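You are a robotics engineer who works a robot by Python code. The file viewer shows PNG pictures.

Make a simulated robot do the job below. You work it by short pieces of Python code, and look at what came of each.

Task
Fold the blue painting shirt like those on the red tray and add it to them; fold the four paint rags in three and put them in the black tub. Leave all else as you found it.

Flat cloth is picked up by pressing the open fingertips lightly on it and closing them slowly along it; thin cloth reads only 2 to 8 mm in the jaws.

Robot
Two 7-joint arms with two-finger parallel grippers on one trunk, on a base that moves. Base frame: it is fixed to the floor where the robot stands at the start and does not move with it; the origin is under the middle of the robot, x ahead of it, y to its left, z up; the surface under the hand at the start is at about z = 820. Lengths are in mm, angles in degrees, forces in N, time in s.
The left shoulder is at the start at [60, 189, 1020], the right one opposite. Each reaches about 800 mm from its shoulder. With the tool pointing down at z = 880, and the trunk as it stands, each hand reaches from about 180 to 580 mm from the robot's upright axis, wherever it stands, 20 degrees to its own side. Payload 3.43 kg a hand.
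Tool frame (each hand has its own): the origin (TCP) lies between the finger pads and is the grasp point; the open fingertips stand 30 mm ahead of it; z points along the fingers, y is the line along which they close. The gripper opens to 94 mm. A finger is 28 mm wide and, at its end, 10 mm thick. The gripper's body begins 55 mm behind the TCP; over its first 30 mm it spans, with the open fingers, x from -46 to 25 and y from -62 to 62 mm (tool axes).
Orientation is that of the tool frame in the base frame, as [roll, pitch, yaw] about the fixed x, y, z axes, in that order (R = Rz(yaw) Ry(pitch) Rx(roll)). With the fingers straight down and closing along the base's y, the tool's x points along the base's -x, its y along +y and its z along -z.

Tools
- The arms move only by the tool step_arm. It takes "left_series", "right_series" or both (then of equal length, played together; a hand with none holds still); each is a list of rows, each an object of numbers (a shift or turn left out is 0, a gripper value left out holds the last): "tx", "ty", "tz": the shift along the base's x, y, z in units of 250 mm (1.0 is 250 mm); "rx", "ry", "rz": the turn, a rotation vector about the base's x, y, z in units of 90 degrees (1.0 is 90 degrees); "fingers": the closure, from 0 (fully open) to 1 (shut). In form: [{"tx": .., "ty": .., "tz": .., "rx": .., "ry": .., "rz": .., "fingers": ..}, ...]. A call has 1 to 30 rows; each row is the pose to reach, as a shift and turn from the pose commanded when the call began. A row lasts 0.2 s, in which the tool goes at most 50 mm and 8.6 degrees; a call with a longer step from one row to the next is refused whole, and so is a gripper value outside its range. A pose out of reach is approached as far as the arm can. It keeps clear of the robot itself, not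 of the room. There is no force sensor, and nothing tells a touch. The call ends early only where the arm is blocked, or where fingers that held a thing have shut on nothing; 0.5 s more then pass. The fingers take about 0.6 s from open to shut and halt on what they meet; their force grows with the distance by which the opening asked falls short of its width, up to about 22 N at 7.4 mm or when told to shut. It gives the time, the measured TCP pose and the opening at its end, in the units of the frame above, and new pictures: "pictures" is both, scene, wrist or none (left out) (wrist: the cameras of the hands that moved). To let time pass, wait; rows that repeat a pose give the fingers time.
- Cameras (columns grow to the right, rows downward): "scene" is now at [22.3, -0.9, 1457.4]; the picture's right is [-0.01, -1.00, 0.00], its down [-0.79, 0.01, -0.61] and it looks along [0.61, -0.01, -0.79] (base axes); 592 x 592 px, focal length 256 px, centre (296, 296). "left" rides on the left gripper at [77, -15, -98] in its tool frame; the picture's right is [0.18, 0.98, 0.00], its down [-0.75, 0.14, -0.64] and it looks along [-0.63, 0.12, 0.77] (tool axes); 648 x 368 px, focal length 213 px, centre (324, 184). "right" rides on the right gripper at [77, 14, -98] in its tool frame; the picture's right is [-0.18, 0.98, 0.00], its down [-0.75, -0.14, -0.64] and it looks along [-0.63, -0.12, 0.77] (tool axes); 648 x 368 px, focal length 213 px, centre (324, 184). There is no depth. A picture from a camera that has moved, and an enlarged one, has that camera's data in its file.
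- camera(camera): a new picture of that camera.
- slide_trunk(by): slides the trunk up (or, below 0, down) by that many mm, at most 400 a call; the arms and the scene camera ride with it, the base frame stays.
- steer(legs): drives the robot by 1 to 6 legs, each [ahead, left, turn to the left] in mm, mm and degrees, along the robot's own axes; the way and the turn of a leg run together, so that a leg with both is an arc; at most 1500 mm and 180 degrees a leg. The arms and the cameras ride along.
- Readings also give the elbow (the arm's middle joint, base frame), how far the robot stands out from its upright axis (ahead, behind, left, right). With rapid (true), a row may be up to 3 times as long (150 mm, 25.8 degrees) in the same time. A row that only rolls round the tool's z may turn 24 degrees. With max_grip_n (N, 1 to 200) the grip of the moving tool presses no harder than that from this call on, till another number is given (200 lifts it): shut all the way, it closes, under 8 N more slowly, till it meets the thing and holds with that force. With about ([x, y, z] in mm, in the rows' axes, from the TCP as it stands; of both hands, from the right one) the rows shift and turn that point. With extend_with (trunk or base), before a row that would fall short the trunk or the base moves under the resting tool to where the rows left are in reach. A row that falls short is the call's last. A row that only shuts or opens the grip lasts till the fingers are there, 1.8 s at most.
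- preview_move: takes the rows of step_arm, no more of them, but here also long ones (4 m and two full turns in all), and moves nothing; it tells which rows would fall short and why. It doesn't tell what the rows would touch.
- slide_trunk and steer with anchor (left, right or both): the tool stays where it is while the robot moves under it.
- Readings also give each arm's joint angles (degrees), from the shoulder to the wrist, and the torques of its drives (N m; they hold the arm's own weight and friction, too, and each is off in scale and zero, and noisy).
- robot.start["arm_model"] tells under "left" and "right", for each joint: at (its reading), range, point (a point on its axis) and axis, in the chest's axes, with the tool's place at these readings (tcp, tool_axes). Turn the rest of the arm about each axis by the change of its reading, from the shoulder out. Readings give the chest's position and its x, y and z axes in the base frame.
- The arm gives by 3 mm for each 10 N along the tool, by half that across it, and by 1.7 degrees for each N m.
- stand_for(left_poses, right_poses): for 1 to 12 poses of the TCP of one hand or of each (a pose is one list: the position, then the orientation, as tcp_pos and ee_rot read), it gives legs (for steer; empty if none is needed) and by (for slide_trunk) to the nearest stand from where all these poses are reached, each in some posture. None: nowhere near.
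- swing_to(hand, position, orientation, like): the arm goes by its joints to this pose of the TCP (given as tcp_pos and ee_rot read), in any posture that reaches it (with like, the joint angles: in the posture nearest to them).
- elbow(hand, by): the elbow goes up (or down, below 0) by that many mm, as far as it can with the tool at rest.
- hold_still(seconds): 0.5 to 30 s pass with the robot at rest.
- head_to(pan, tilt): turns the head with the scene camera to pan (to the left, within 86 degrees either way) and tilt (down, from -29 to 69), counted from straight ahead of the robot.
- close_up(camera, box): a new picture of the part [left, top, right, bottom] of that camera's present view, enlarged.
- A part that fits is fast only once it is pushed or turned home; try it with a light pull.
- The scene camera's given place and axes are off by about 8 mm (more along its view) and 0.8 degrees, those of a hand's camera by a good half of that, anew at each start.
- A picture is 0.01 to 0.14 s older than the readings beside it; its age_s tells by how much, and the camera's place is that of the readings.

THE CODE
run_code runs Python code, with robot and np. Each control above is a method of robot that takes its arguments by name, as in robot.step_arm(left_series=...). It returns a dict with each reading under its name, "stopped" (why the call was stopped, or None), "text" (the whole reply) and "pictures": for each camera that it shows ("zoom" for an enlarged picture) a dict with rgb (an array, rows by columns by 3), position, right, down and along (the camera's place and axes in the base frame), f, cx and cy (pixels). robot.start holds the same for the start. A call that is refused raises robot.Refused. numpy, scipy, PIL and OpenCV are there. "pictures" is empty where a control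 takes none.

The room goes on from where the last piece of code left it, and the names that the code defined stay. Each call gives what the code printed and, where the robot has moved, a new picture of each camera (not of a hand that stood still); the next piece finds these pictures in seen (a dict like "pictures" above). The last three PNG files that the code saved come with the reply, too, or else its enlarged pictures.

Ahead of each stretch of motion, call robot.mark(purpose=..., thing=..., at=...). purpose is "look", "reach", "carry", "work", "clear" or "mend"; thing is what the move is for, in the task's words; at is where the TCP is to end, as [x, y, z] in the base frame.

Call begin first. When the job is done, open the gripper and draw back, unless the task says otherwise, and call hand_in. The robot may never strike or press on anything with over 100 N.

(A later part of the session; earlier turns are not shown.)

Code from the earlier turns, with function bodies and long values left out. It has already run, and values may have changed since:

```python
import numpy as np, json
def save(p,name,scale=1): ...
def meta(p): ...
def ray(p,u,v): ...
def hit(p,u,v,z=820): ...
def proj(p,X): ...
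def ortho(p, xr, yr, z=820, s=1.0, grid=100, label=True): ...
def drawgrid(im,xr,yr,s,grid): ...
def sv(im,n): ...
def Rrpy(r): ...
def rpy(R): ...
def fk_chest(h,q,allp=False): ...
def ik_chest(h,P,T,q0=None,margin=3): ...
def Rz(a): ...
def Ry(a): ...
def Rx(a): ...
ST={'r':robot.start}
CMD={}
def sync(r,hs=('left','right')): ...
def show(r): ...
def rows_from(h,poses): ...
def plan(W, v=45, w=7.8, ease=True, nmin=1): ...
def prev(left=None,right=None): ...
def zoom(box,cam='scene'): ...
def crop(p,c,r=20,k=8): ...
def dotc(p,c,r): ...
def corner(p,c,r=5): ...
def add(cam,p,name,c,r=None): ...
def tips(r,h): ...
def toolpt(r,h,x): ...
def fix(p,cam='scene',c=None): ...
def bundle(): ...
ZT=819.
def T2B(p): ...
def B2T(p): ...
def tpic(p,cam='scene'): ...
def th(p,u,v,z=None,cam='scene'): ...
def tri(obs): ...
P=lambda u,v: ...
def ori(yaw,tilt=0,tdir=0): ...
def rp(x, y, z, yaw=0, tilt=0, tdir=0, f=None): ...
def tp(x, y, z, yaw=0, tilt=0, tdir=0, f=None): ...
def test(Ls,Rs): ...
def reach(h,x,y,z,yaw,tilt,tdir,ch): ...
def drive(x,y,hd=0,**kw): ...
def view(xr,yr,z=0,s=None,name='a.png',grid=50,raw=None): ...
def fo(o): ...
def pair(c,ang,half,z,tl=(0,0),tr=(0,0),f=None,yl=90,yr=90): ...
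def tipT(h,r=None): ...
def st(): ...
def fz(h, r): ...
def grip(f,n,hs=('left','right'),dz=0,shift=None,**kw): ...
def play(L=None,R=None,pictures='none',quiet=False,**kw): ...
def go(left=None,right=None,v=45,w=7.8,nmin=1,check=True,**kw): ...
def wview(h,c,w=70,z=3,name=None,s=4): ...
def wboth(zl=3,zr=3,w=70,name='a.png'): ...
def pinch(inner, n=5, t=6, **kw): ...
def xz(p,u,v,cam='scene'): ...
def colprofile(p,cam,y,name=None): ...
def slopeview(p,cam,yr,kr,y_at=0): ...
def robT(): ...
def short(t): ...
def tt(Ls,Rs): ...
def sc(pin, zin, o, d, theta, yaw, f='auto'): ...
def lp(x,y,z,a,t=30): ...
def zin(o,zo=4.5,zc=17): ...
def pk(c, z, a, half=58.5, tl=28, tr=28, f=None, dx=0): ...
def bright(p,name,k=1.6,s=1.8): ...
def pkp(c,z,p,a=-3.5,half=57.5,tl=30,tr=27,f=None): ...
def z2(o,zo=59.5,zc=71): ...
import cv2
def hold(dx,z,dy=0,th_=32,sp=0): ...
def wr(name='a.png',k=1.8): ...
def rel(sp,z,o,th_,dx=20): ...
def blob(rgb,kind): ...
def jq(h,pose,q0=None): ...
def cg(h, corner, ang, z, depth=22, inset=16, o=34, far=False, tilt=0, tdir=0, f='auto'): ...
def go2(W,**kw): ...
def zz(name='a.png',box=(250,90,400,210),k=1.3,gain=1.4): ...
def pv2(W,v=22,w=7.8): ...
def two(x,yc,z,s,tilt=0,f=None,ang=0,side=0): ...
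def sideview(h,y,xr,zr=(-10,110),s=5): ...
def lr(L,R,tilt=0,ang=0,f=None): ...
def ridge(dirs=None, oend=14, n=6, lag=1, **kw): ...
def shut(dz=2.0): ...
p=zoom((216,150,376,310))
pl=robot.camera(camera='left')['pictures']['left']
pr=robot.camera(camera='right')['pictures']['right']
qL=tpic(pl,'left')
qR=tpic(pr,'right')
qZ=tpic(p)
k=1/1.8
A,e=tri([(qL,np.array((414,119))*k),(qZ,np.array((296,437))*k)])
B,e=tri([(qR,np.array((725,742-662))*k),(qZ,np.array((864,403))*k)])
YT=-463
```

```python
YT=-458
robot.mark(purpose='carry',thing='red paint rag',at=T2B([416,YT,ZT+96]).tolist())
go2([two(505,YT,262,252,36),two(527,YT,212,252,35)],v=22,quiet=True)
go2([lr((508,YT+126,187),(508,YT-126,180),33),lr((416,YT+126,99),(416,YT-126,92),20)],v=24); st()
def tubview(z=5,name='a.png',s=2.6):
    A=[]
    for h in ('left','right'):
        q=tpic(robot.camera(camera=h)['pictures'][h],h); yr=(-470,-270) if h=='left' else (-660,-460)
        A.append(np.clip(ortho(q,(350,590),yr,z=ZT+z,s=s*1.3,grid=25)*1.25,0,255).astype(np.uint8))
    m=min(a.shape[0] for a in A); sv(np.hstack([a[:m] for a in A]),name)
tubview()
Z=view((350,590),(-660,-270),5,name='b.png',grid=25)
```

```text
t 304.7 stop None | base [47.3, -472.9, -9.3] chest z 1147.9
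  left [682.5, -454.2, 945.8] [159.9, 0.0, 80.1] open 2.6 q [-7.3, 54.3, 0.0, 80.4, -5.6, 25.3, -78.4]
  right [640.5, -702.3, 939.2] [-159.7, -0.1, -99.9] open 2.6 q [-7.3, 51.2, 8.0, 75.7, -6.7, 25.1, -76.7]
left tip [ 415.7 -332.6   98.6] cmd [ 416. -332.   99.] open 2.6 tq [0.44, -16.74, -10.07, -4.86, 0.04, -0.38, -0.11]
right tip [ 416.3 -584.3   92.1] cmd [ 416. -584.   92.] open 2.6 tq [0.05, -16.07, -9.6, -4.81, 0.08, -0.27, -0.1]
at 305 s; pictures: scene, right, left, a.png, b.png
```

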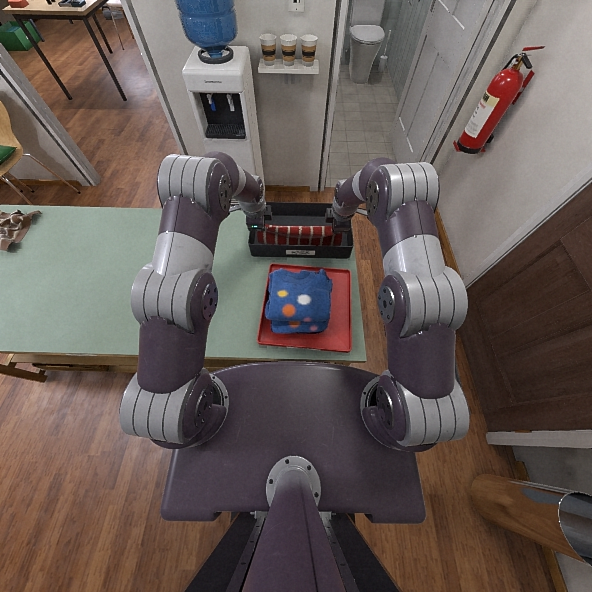

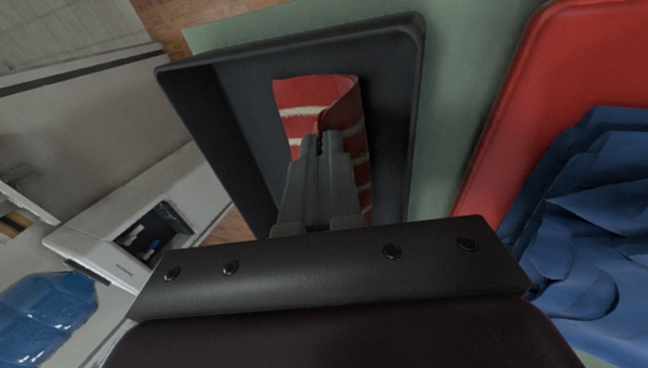

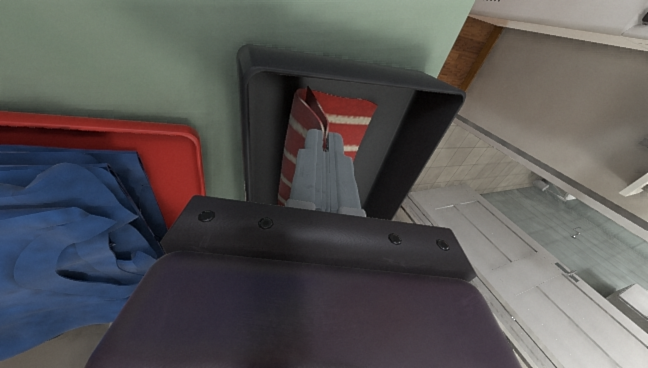

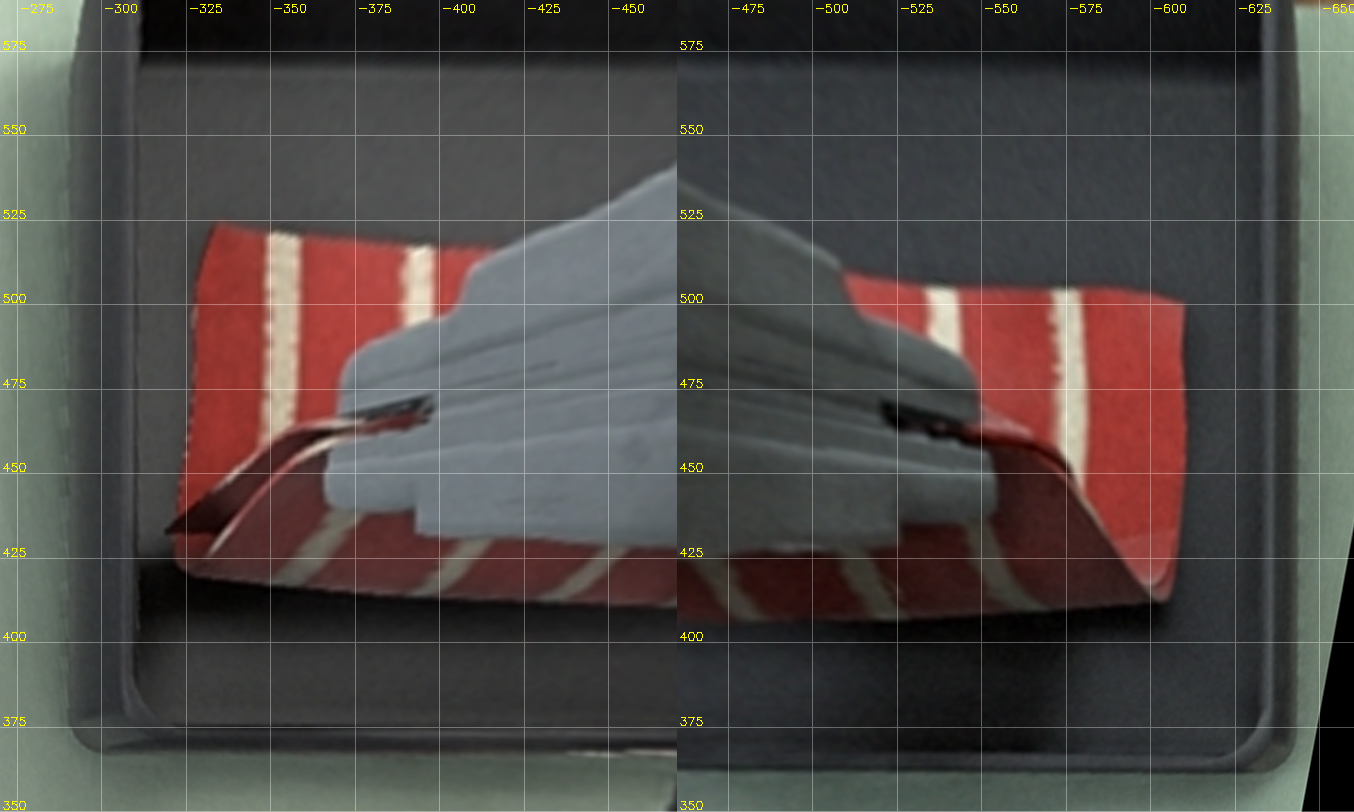

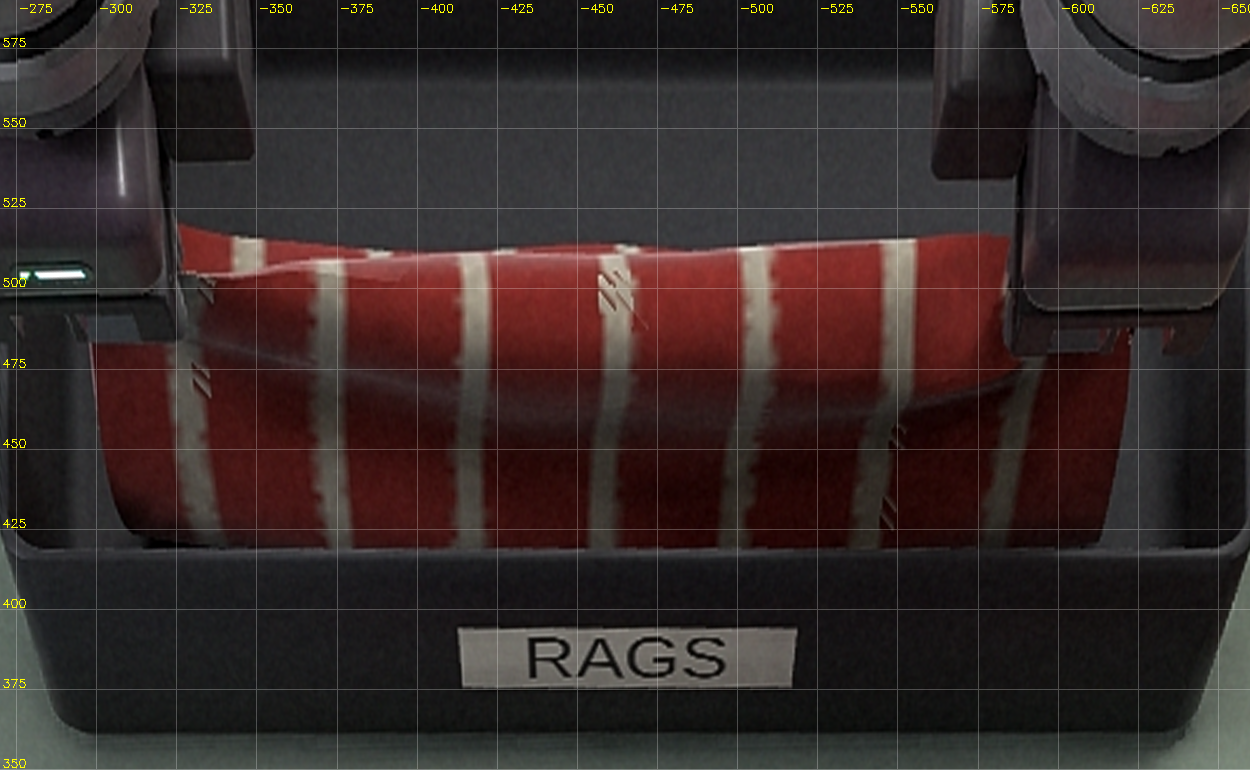

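```python
robot.mark(purpose='work',thing='red paint rag',at=T2B([498,YT,ZT+22]).tolist())
go2([lr((434,YT+125,92),(425,YT-127,79),18,-2),lr((478,YT+123,55),(462,YT-129,48),20,-3),lr((505,YT+121,24),(487,YT-131,24),23,-3)],v=20); st()
tubview(12); wr('c.png')
Z=view((350,590),(-660,-270),12,name='b.png',grid=25)
```

```text
t 307.0 stop None | base [47.3, -472.9, -9.3] chest z 1147.9
  left [767.8, -472.6, 870.2] [157.0, 0.1, 77.4] open 2.6 q [-6.3, 84.4, -7.4, 43.0, -1.9, 37.0, -85.5]
  right [708.6, -719.0, 870.8] [-157.2, 0.2, -102.6] open 2.6 q [-6.3, 74.8, 1.6, 49.8, -6.7, 31.3, -75.5]
left tip [ 504.3 -337.    23.6] cmd [ 505. -337.   24.] open 2.6 tq [0.52, -19.37, -10.82, -5.23, -0.03, -0.35, -0.1]
right tip [ 487.4 -589.7   24.1] cmd [ 487. -589.   24.] open 2.6 tq [0.16, -18.61, -9.44, -4.24, -0.07, -0.44, 0.0]
at 307 s; pictures: scene, right, left, a.png, c.png, b.png
```

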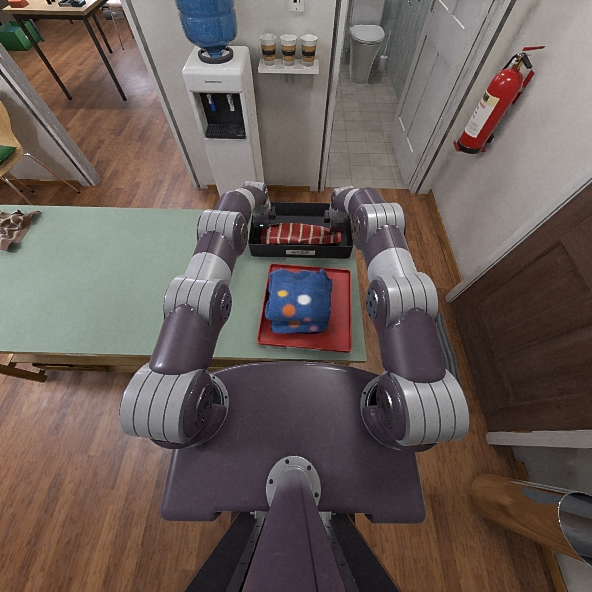

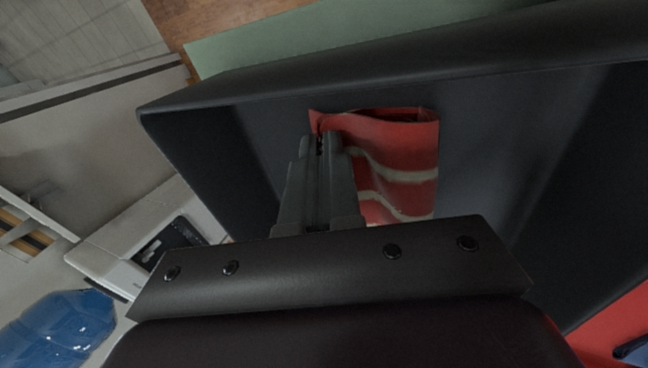

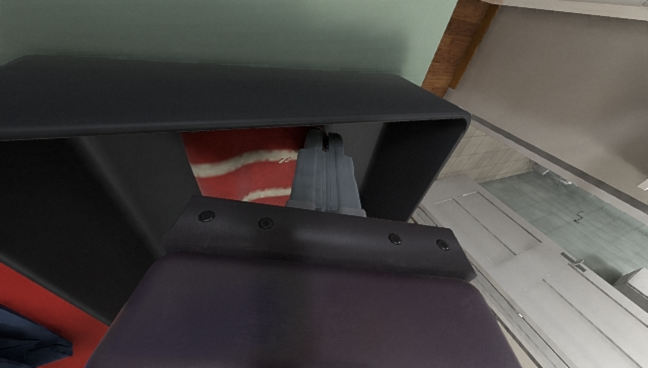

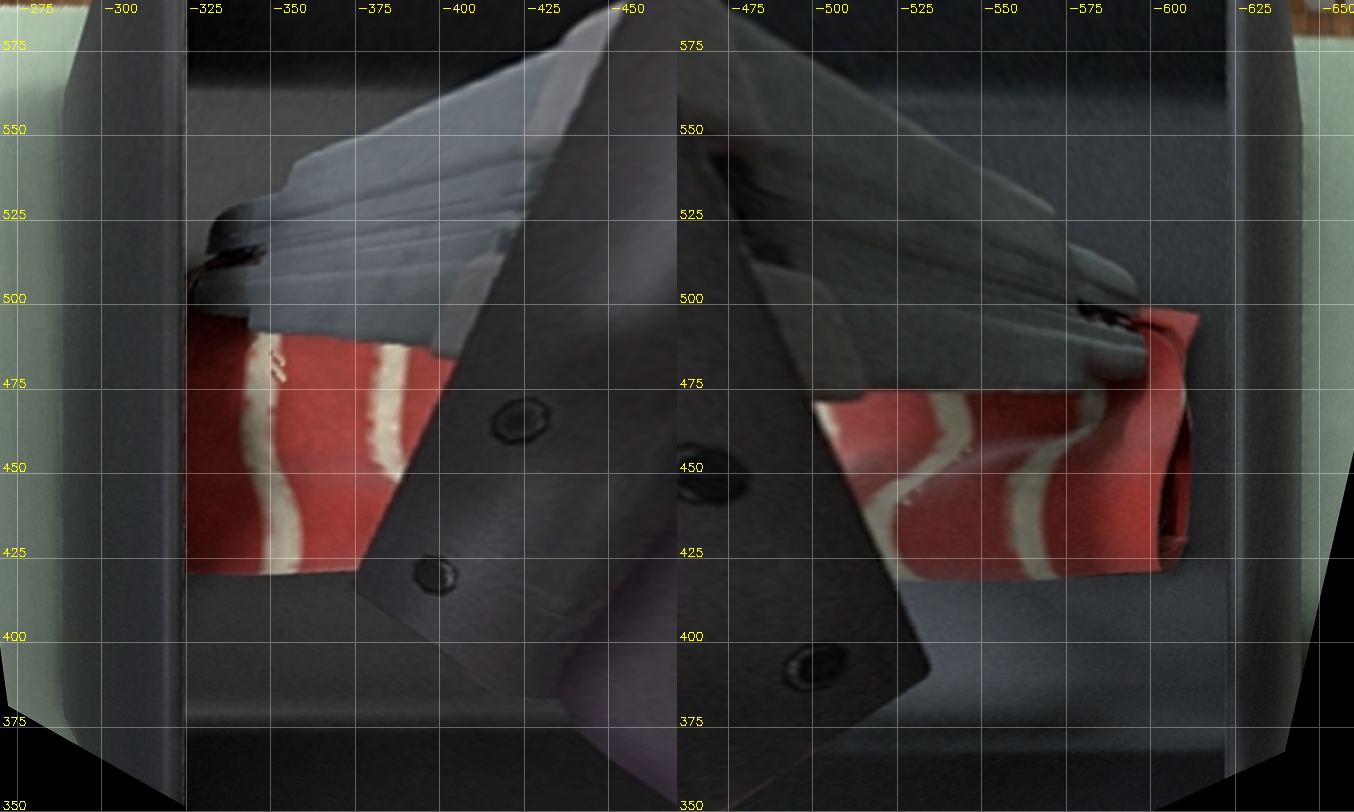

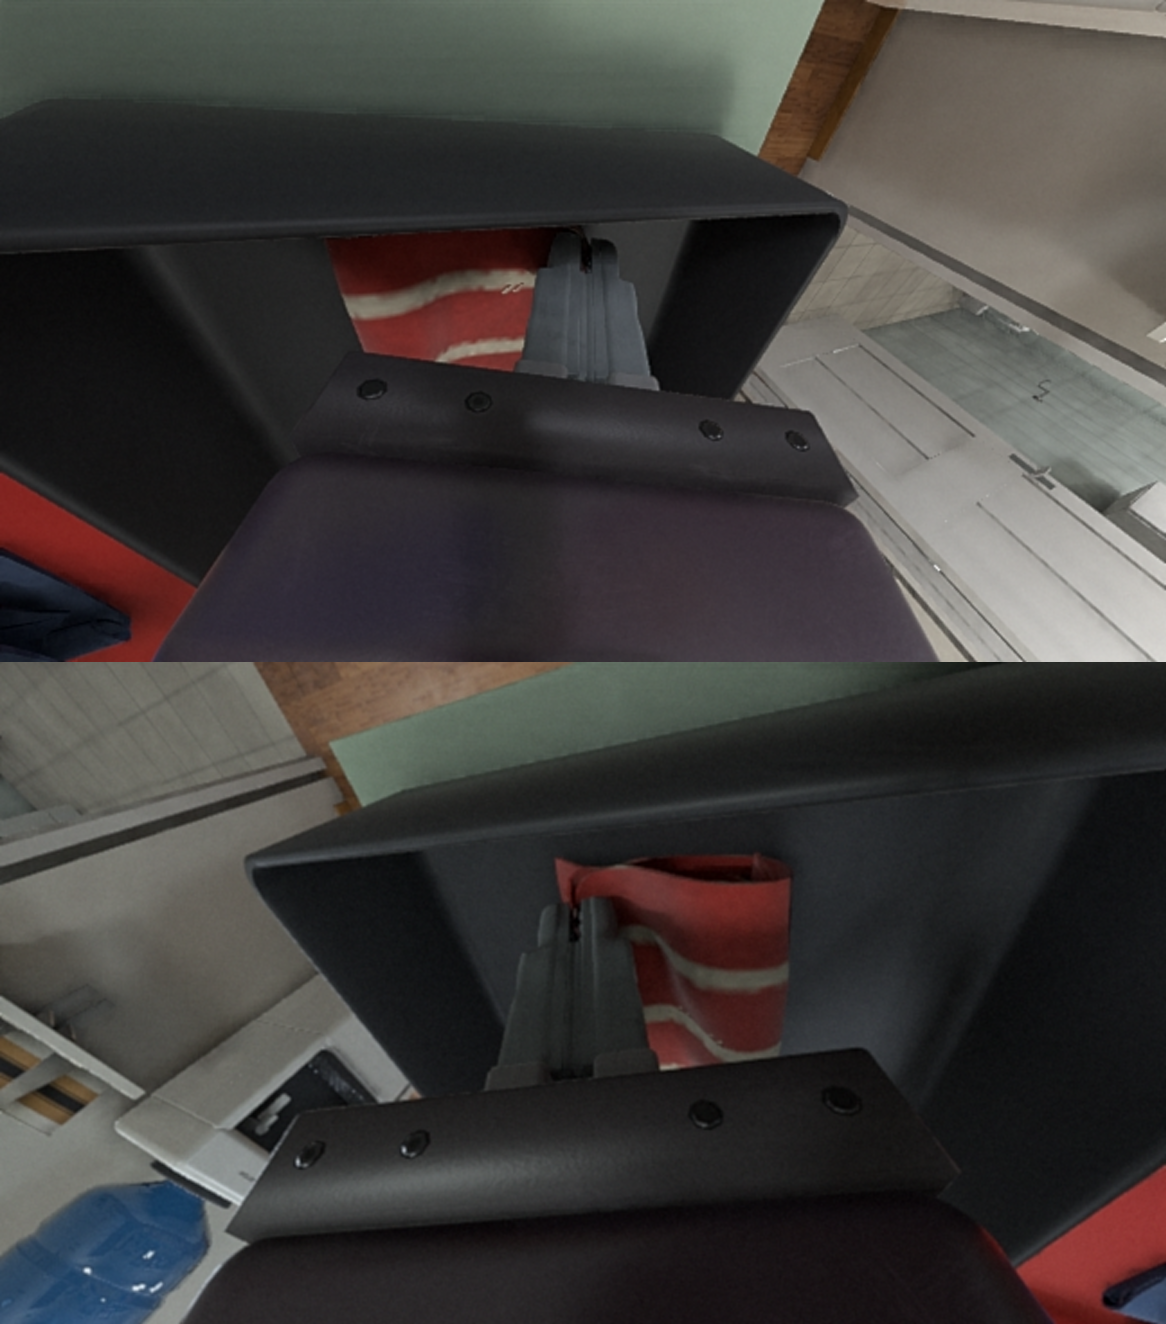

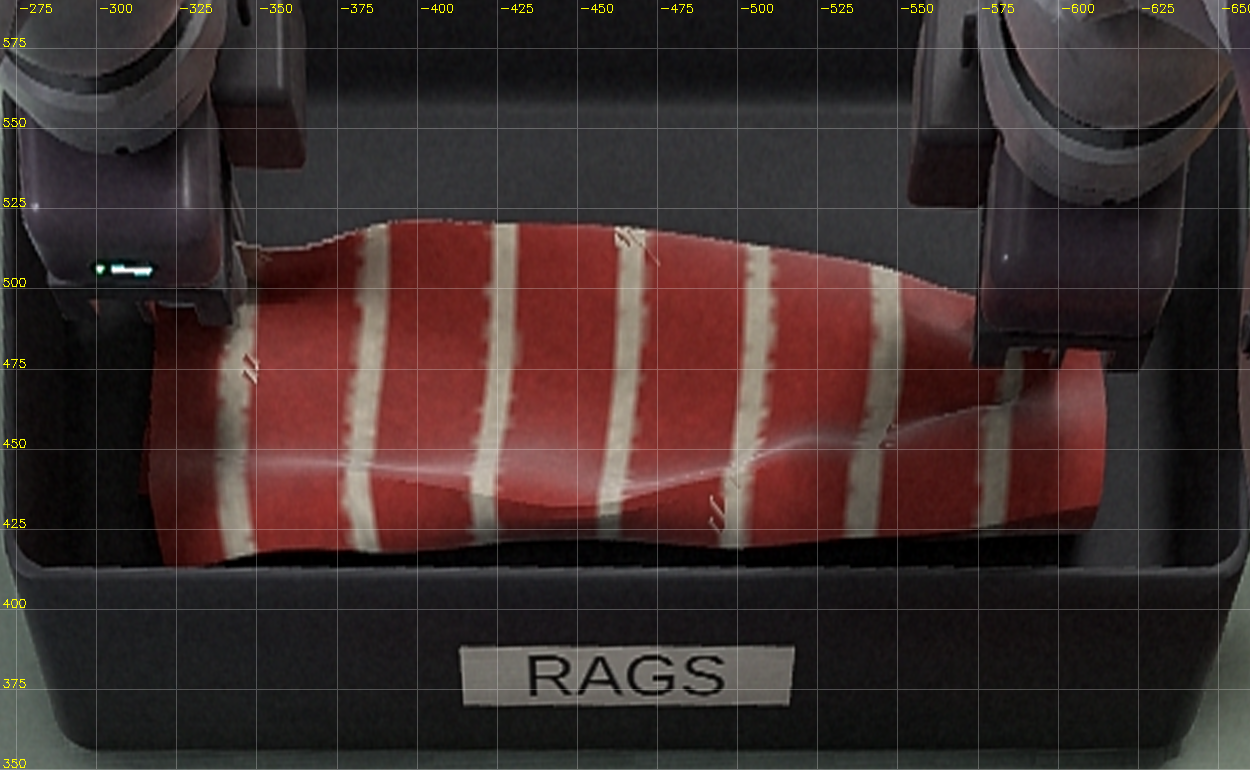

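```python
robot.mark(purpose='clear',thing='red paint rag',at=T2B([470,YT,ZT+130]).tolist())
go2([lr((509,YT+121,22),(492,YT-131,22),23,-3,fo(20)),lr((531,YT+120,24),(516,YT-132,24),27,-3,fo(20))],v=8,quiet=True)
go2([lr((526,YT+122,50),(516,YT-130,50),27,-3,fo(24)),lr((470,YT+128,135),(470,YT-128,135),25,0,fo(30))],v=35); st()
tubview(12); wr('c.png')
Z=view((350,590),(-660,-270),12,name='b.png',grid=25)
```

```text
t 310.5 stop None | base [47.3, -472.9, -9.3] chest z 1147.9
  left [733.8, -460.7, 981.0] [154.7, 0.1, 80.0] open 29.4 q [-6.6, 58.7, -3.3, 68.9, -5.0, 30.5, -80.2]
  right [690.3, -712.4, 981.4] [-155.0, 0.1, -99.9] open 29.4 q [-6.6, 55.2, 3.8, 64.9, -5.7, 31.3, -78.6]
left tip [ 469.9 -330.5  134.9] cmd [ 470. -330.  135.] open 29.4 tq [0.47, -17.87, -10.78, -5.41, 0.05, -0.53, -0.13]
right tip [ 469.3 -585.8  135.2] cmd [ 470. -586.  135.] open 29.4 tq [0.45, -17.1, -10.27, -5.24, 0.07, -0.42, -0.11]
at 310 s; pictures: scene, right, left, a.png, c.png, b.png
```

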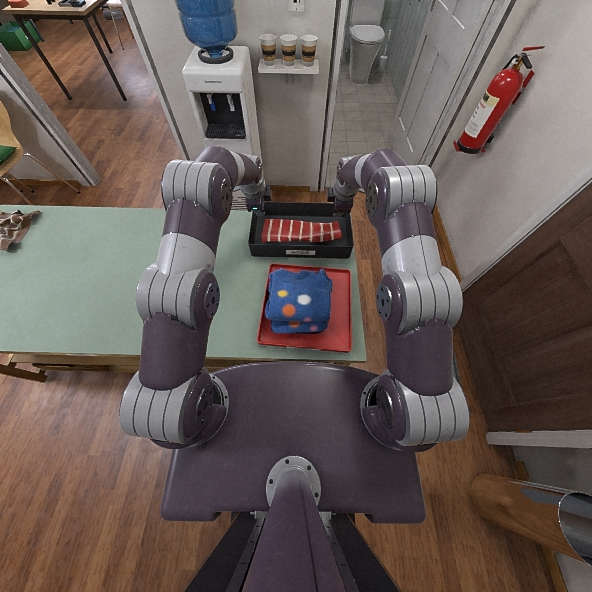

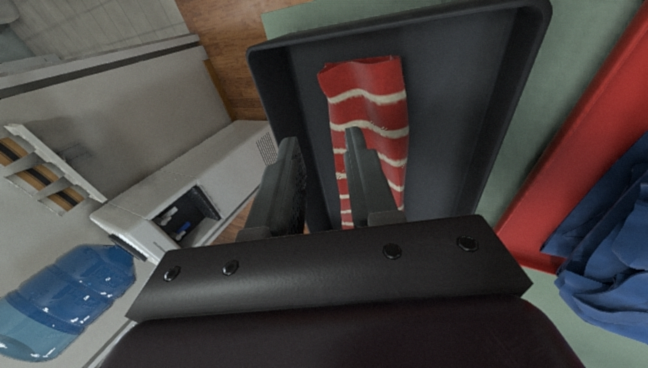

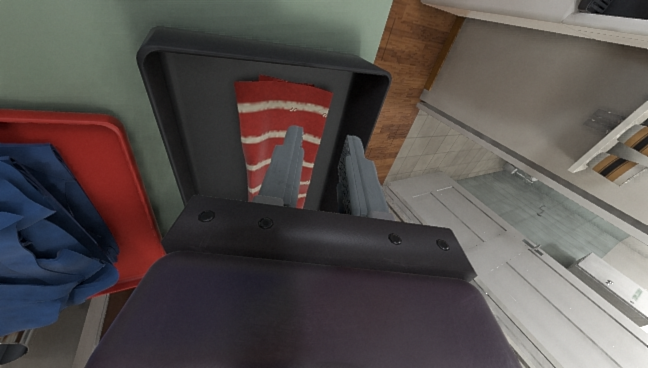

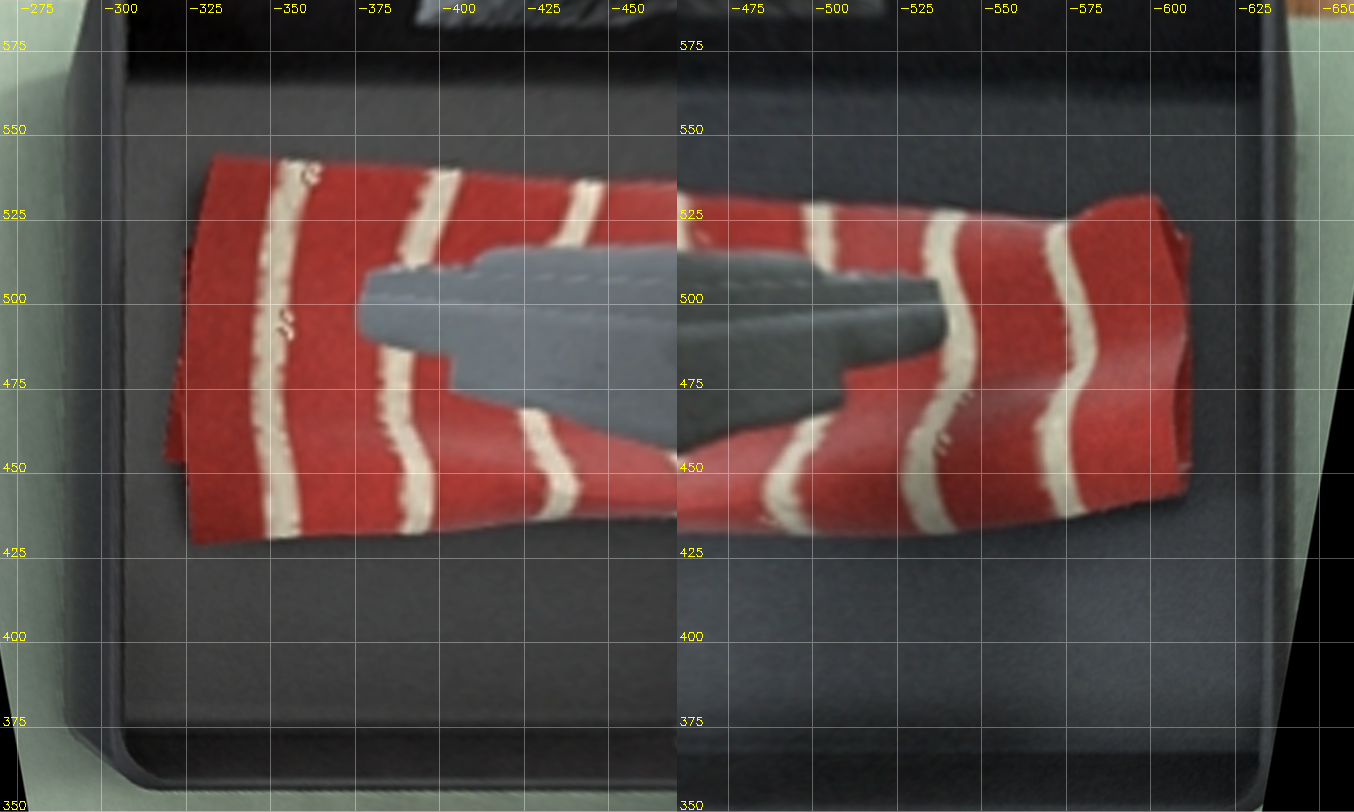

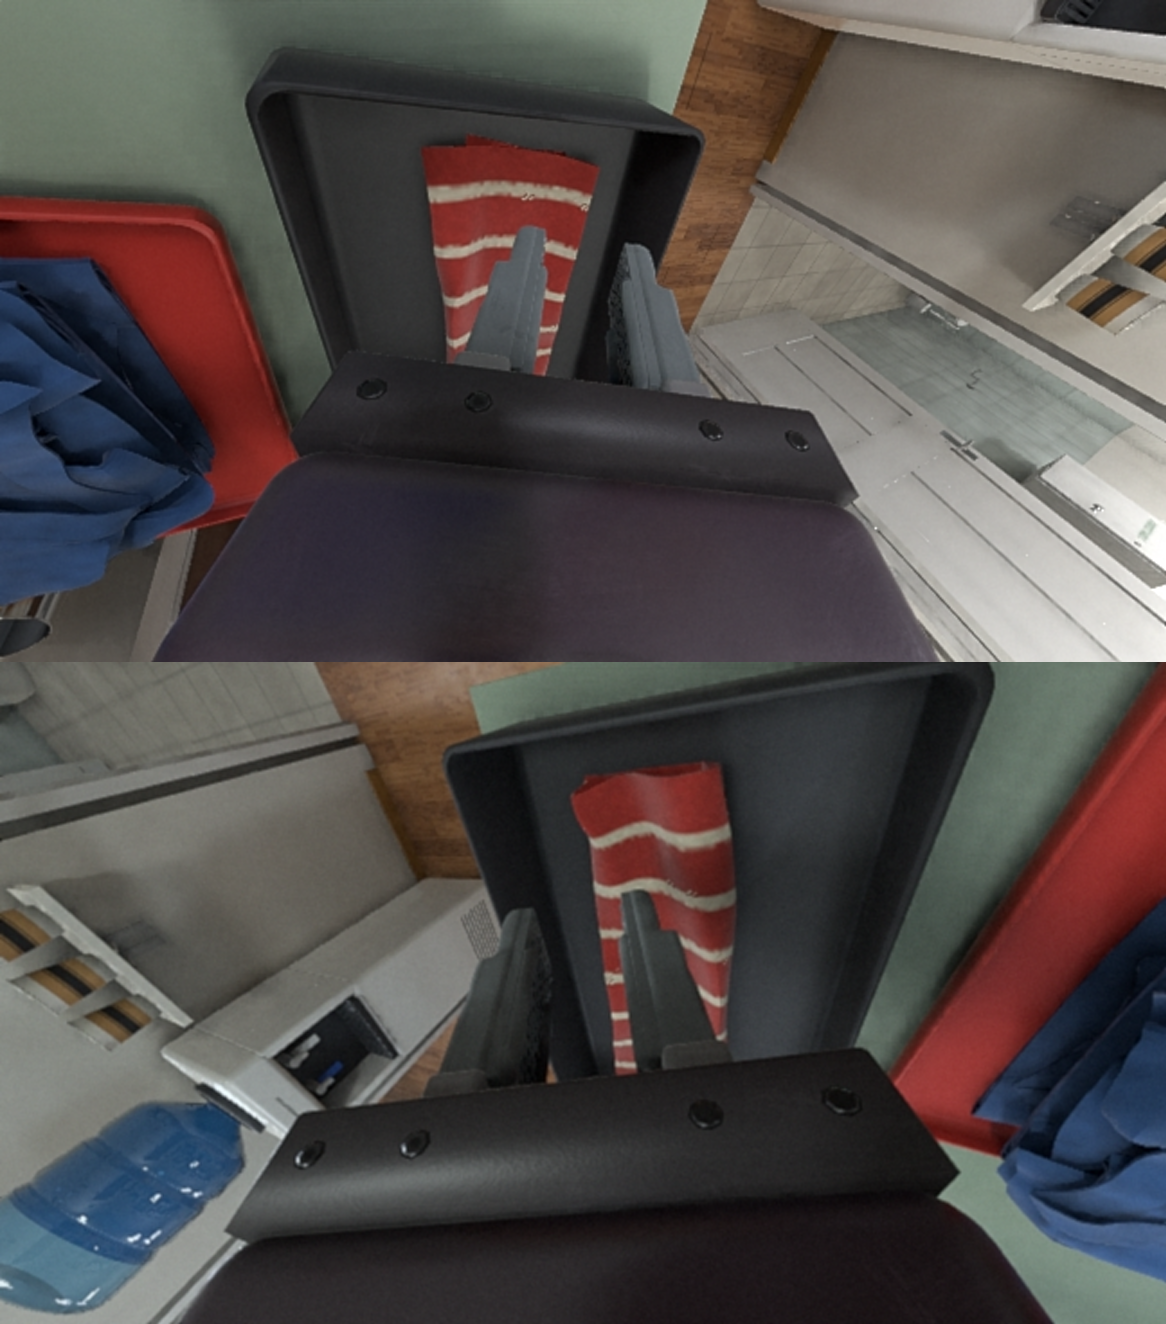

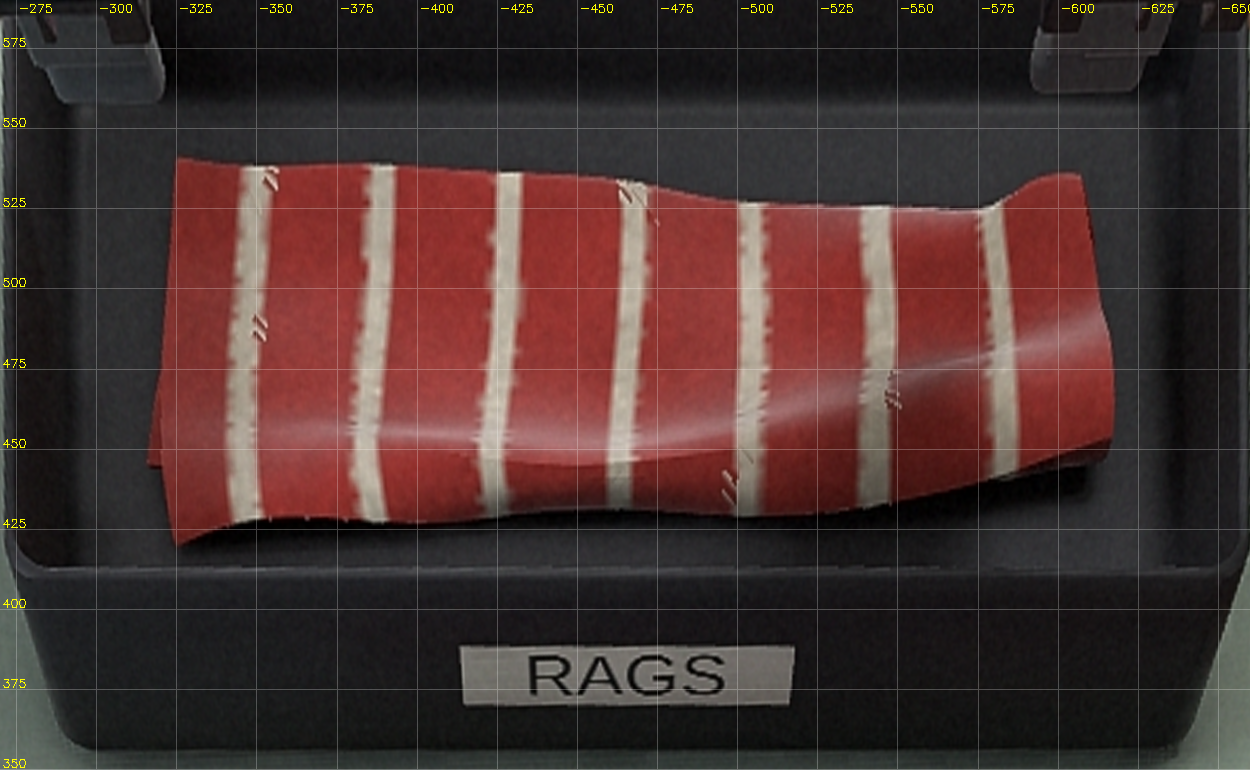

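```python
A=[zoom((220,50,360,200),'left'),zoom((295,35,435,185),'right')]
m=min(a['rgb'].shape[0] for a in A)
sv(np.hstack([np.clip(cv2.resize(a['rgb'][:m],None,fx=1.9,fy=1.9,interpolation=cv2.INTER_CUBIC)*1.5,0,255).astype(np.uint8) for a in A]),'a.png')
p=zoom((255,195,350,265)); save(p,'b.png',2.0)
```

```text
at 310 s; pictures: b.png
```

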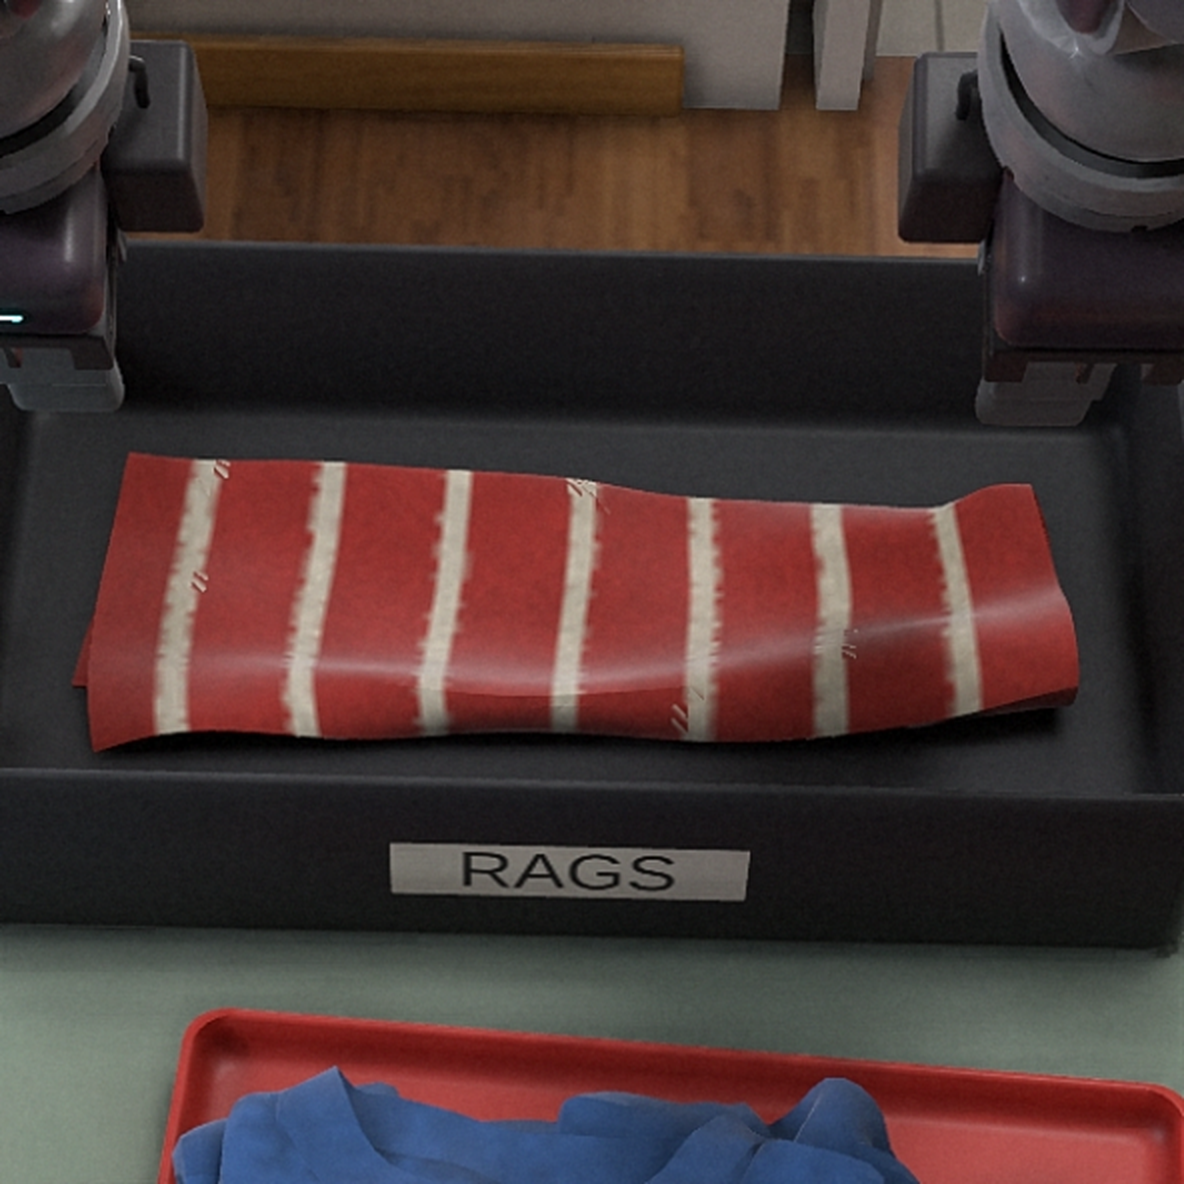

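```python
robot.mark(purpose='work',thing='red paint rag',at=T2B([447,-465,ZT+14]).tolist())
go2([lr((450,-408,60),(453,-532,60),18,0,fo(4)),lr((447,-408,14),(450,-532,14),17,0,fo(4))],v=30,quiet=True)
go2([lr((445,-345,14),(459,-595,14),17,0)],v=15,quiet=True); st()
go2([lr((443,-343,50),(457,-597,50),18,0),lr((450,-330,135),(455,-590,135),22,0,fo(30))],v=35); 
tubview(12)
Z=view((350,590),(-660,-270),12,name='b.png',grid=25)
```

```text
left tip [ 444.8 -345.1   13.5] cmd [ 445. -345.   14.] open 3.6 tq [0.04, -18.6, -10.46, -4.77, -0.09, -0.35, -0.04]
right tip [ 457.4 -594.8   15. ] cmd [ 459. -595.   14.] open 4.0 tq [0.43, -17.75, -9.36, -4.33, -0.13, -0.23, -0.02]
t 315.8 stop None | base [47.3, -472.9, -9.3] chest z 1147.9
  left [715.9, -457.8, 982.1] [157.9, 0.0, 80.1] open 29.7 q [-6.7, 55.0, 0.0, 70.2, -4.4, 32.7, -80.5]
  right [675.9, -714.1, 982.1] [-158.0, 0.2, -99.7] open 30.0 q [-6.1, 52.8, 5.8, 65.6, -4.0, 33.8, -80.6]
at 316 s; pictures: scene, right, left, a.png, b.png
```

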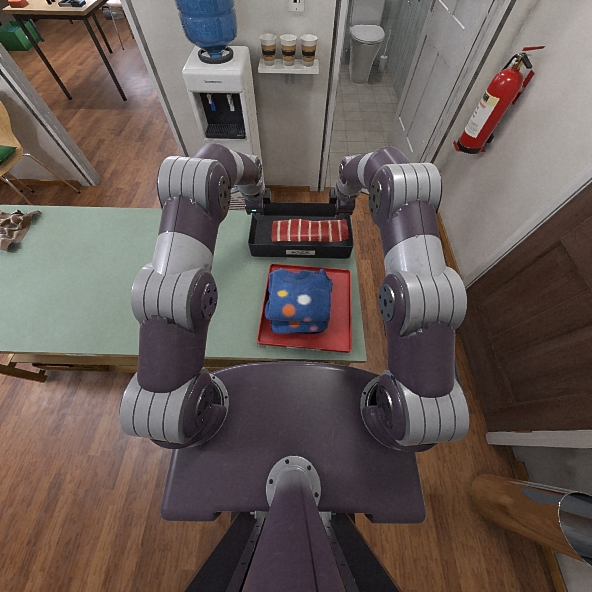

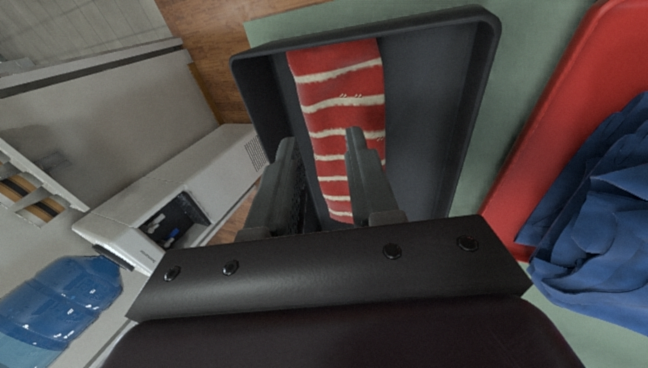

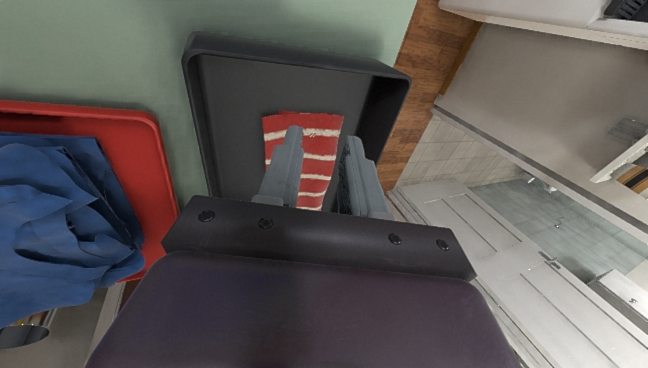

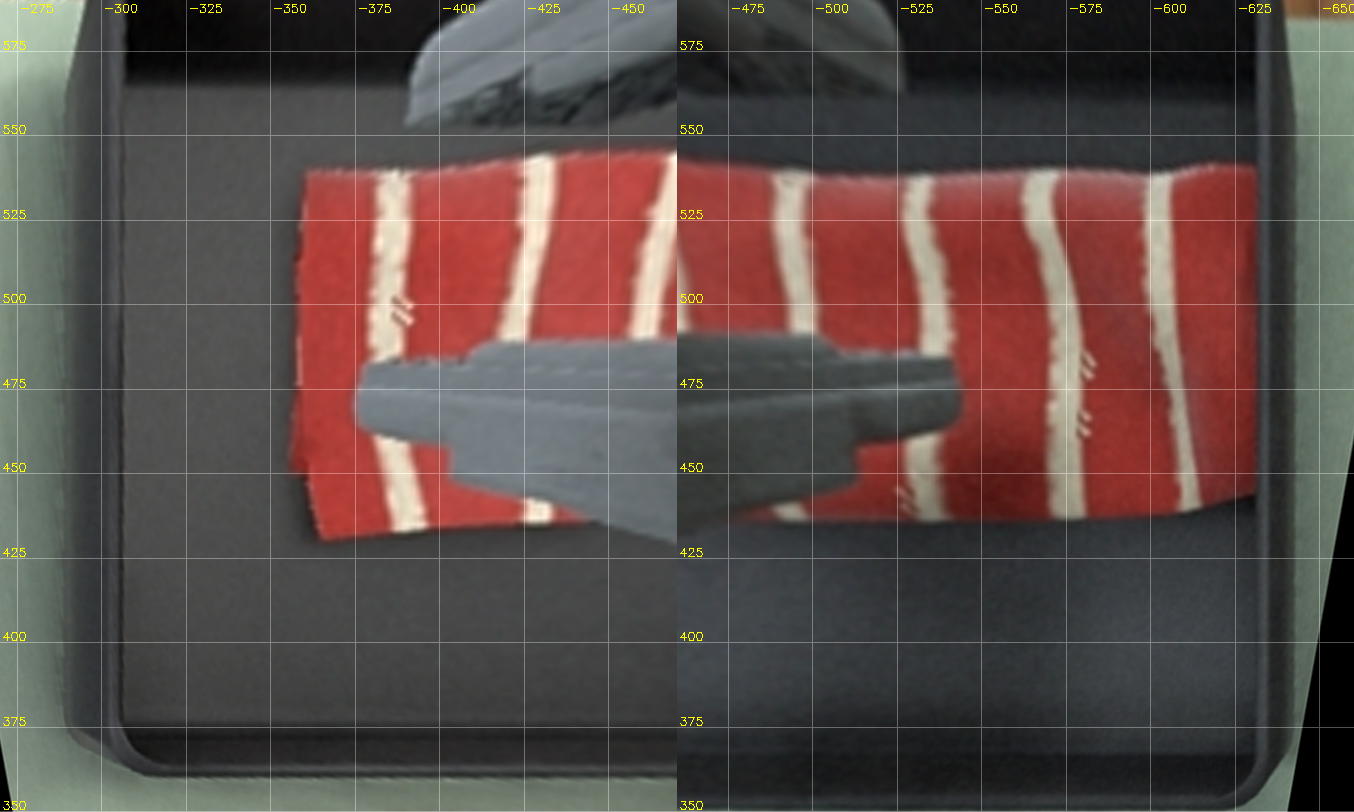

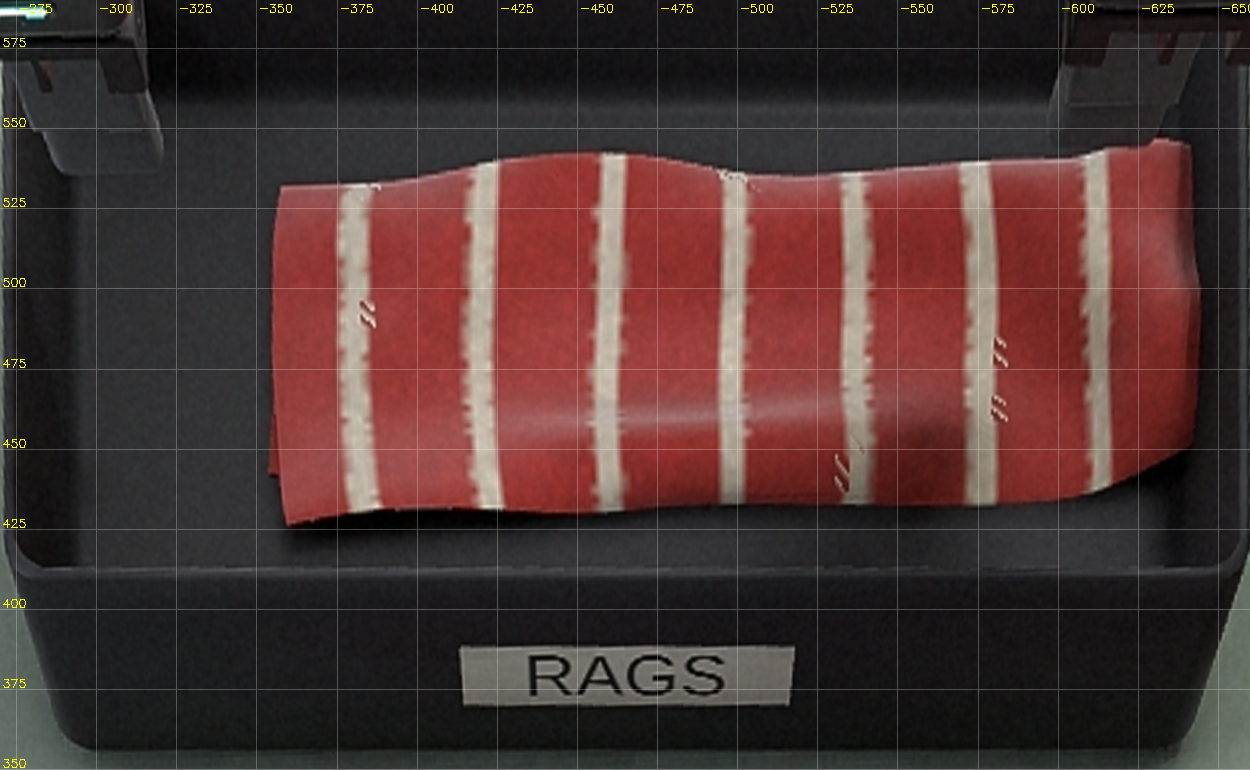

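```python
robot.mark(purpose='mend',thing='red paint rag',at=T2B([485,-370,ZT+11]).tolist())
go([tp(482,-392,60,-90,20,0,fo(4)),tp(484,-398,10.5,-90,20,0,fo(4))],v=30,quiet=True); st()
go([tp(483,-366,10.5,-90,20,0)],v=10,quiet=True); st()
go([tp(480,-364,45,-90,20,0),tp(450,-330,140,-90,22,0,fo(30))],v=38)
tubview(12)
Z=view((350,590),(-660,-270),12,name='b.png',grid=25)
```

```text
left tip [ 484.1 -398.7   15.6] cmd [ 484.  -398.    10.5] open 4.3 tq [0.47, -13.33, -6.81, -2.9, 0.07, -0.14, -0.05]
right tip [ 453.5 -590.3  135.5] cmd [ 455. -590.  135.] open 30.0 tq [0.34, -17.72, -9.77, -4.83, -0.01, -0.43, -0.04]
left tip [ 485.1 -368.2   15.6] cmd [ 483.  -366.    10.5] open 4.0 tq [1.87, -13.89, -6.19, -1.98, -0.24, 0.27, -0.08]
right tip [ 453.6 -590.4  135.6] cmd [ 455. -590.  135.] open 30.0 tq [0.18, -17.36, -9.82, -4.96, -0.03, -0.4, -0.05]
t 321.3 stop None | base [47.3, -472.9, -9.3] chest z 1147.9
  left [714.6, -457.6, 988.1] [158.2, 0.0, 80.1] open 30.0 q [-6.8, 53.3, 2.5, 68.5, -4.2, 34.0, -80.7]
  right [675.8, -714.2, 982.3] [-158.0, 0.2, -99.7] open 30.0 q [-6.1, 52.8, 5.8, 65.6, -3.9, 33.8, -80.7]
at 321 s; pictures: scene, left, a.png, b.png
```

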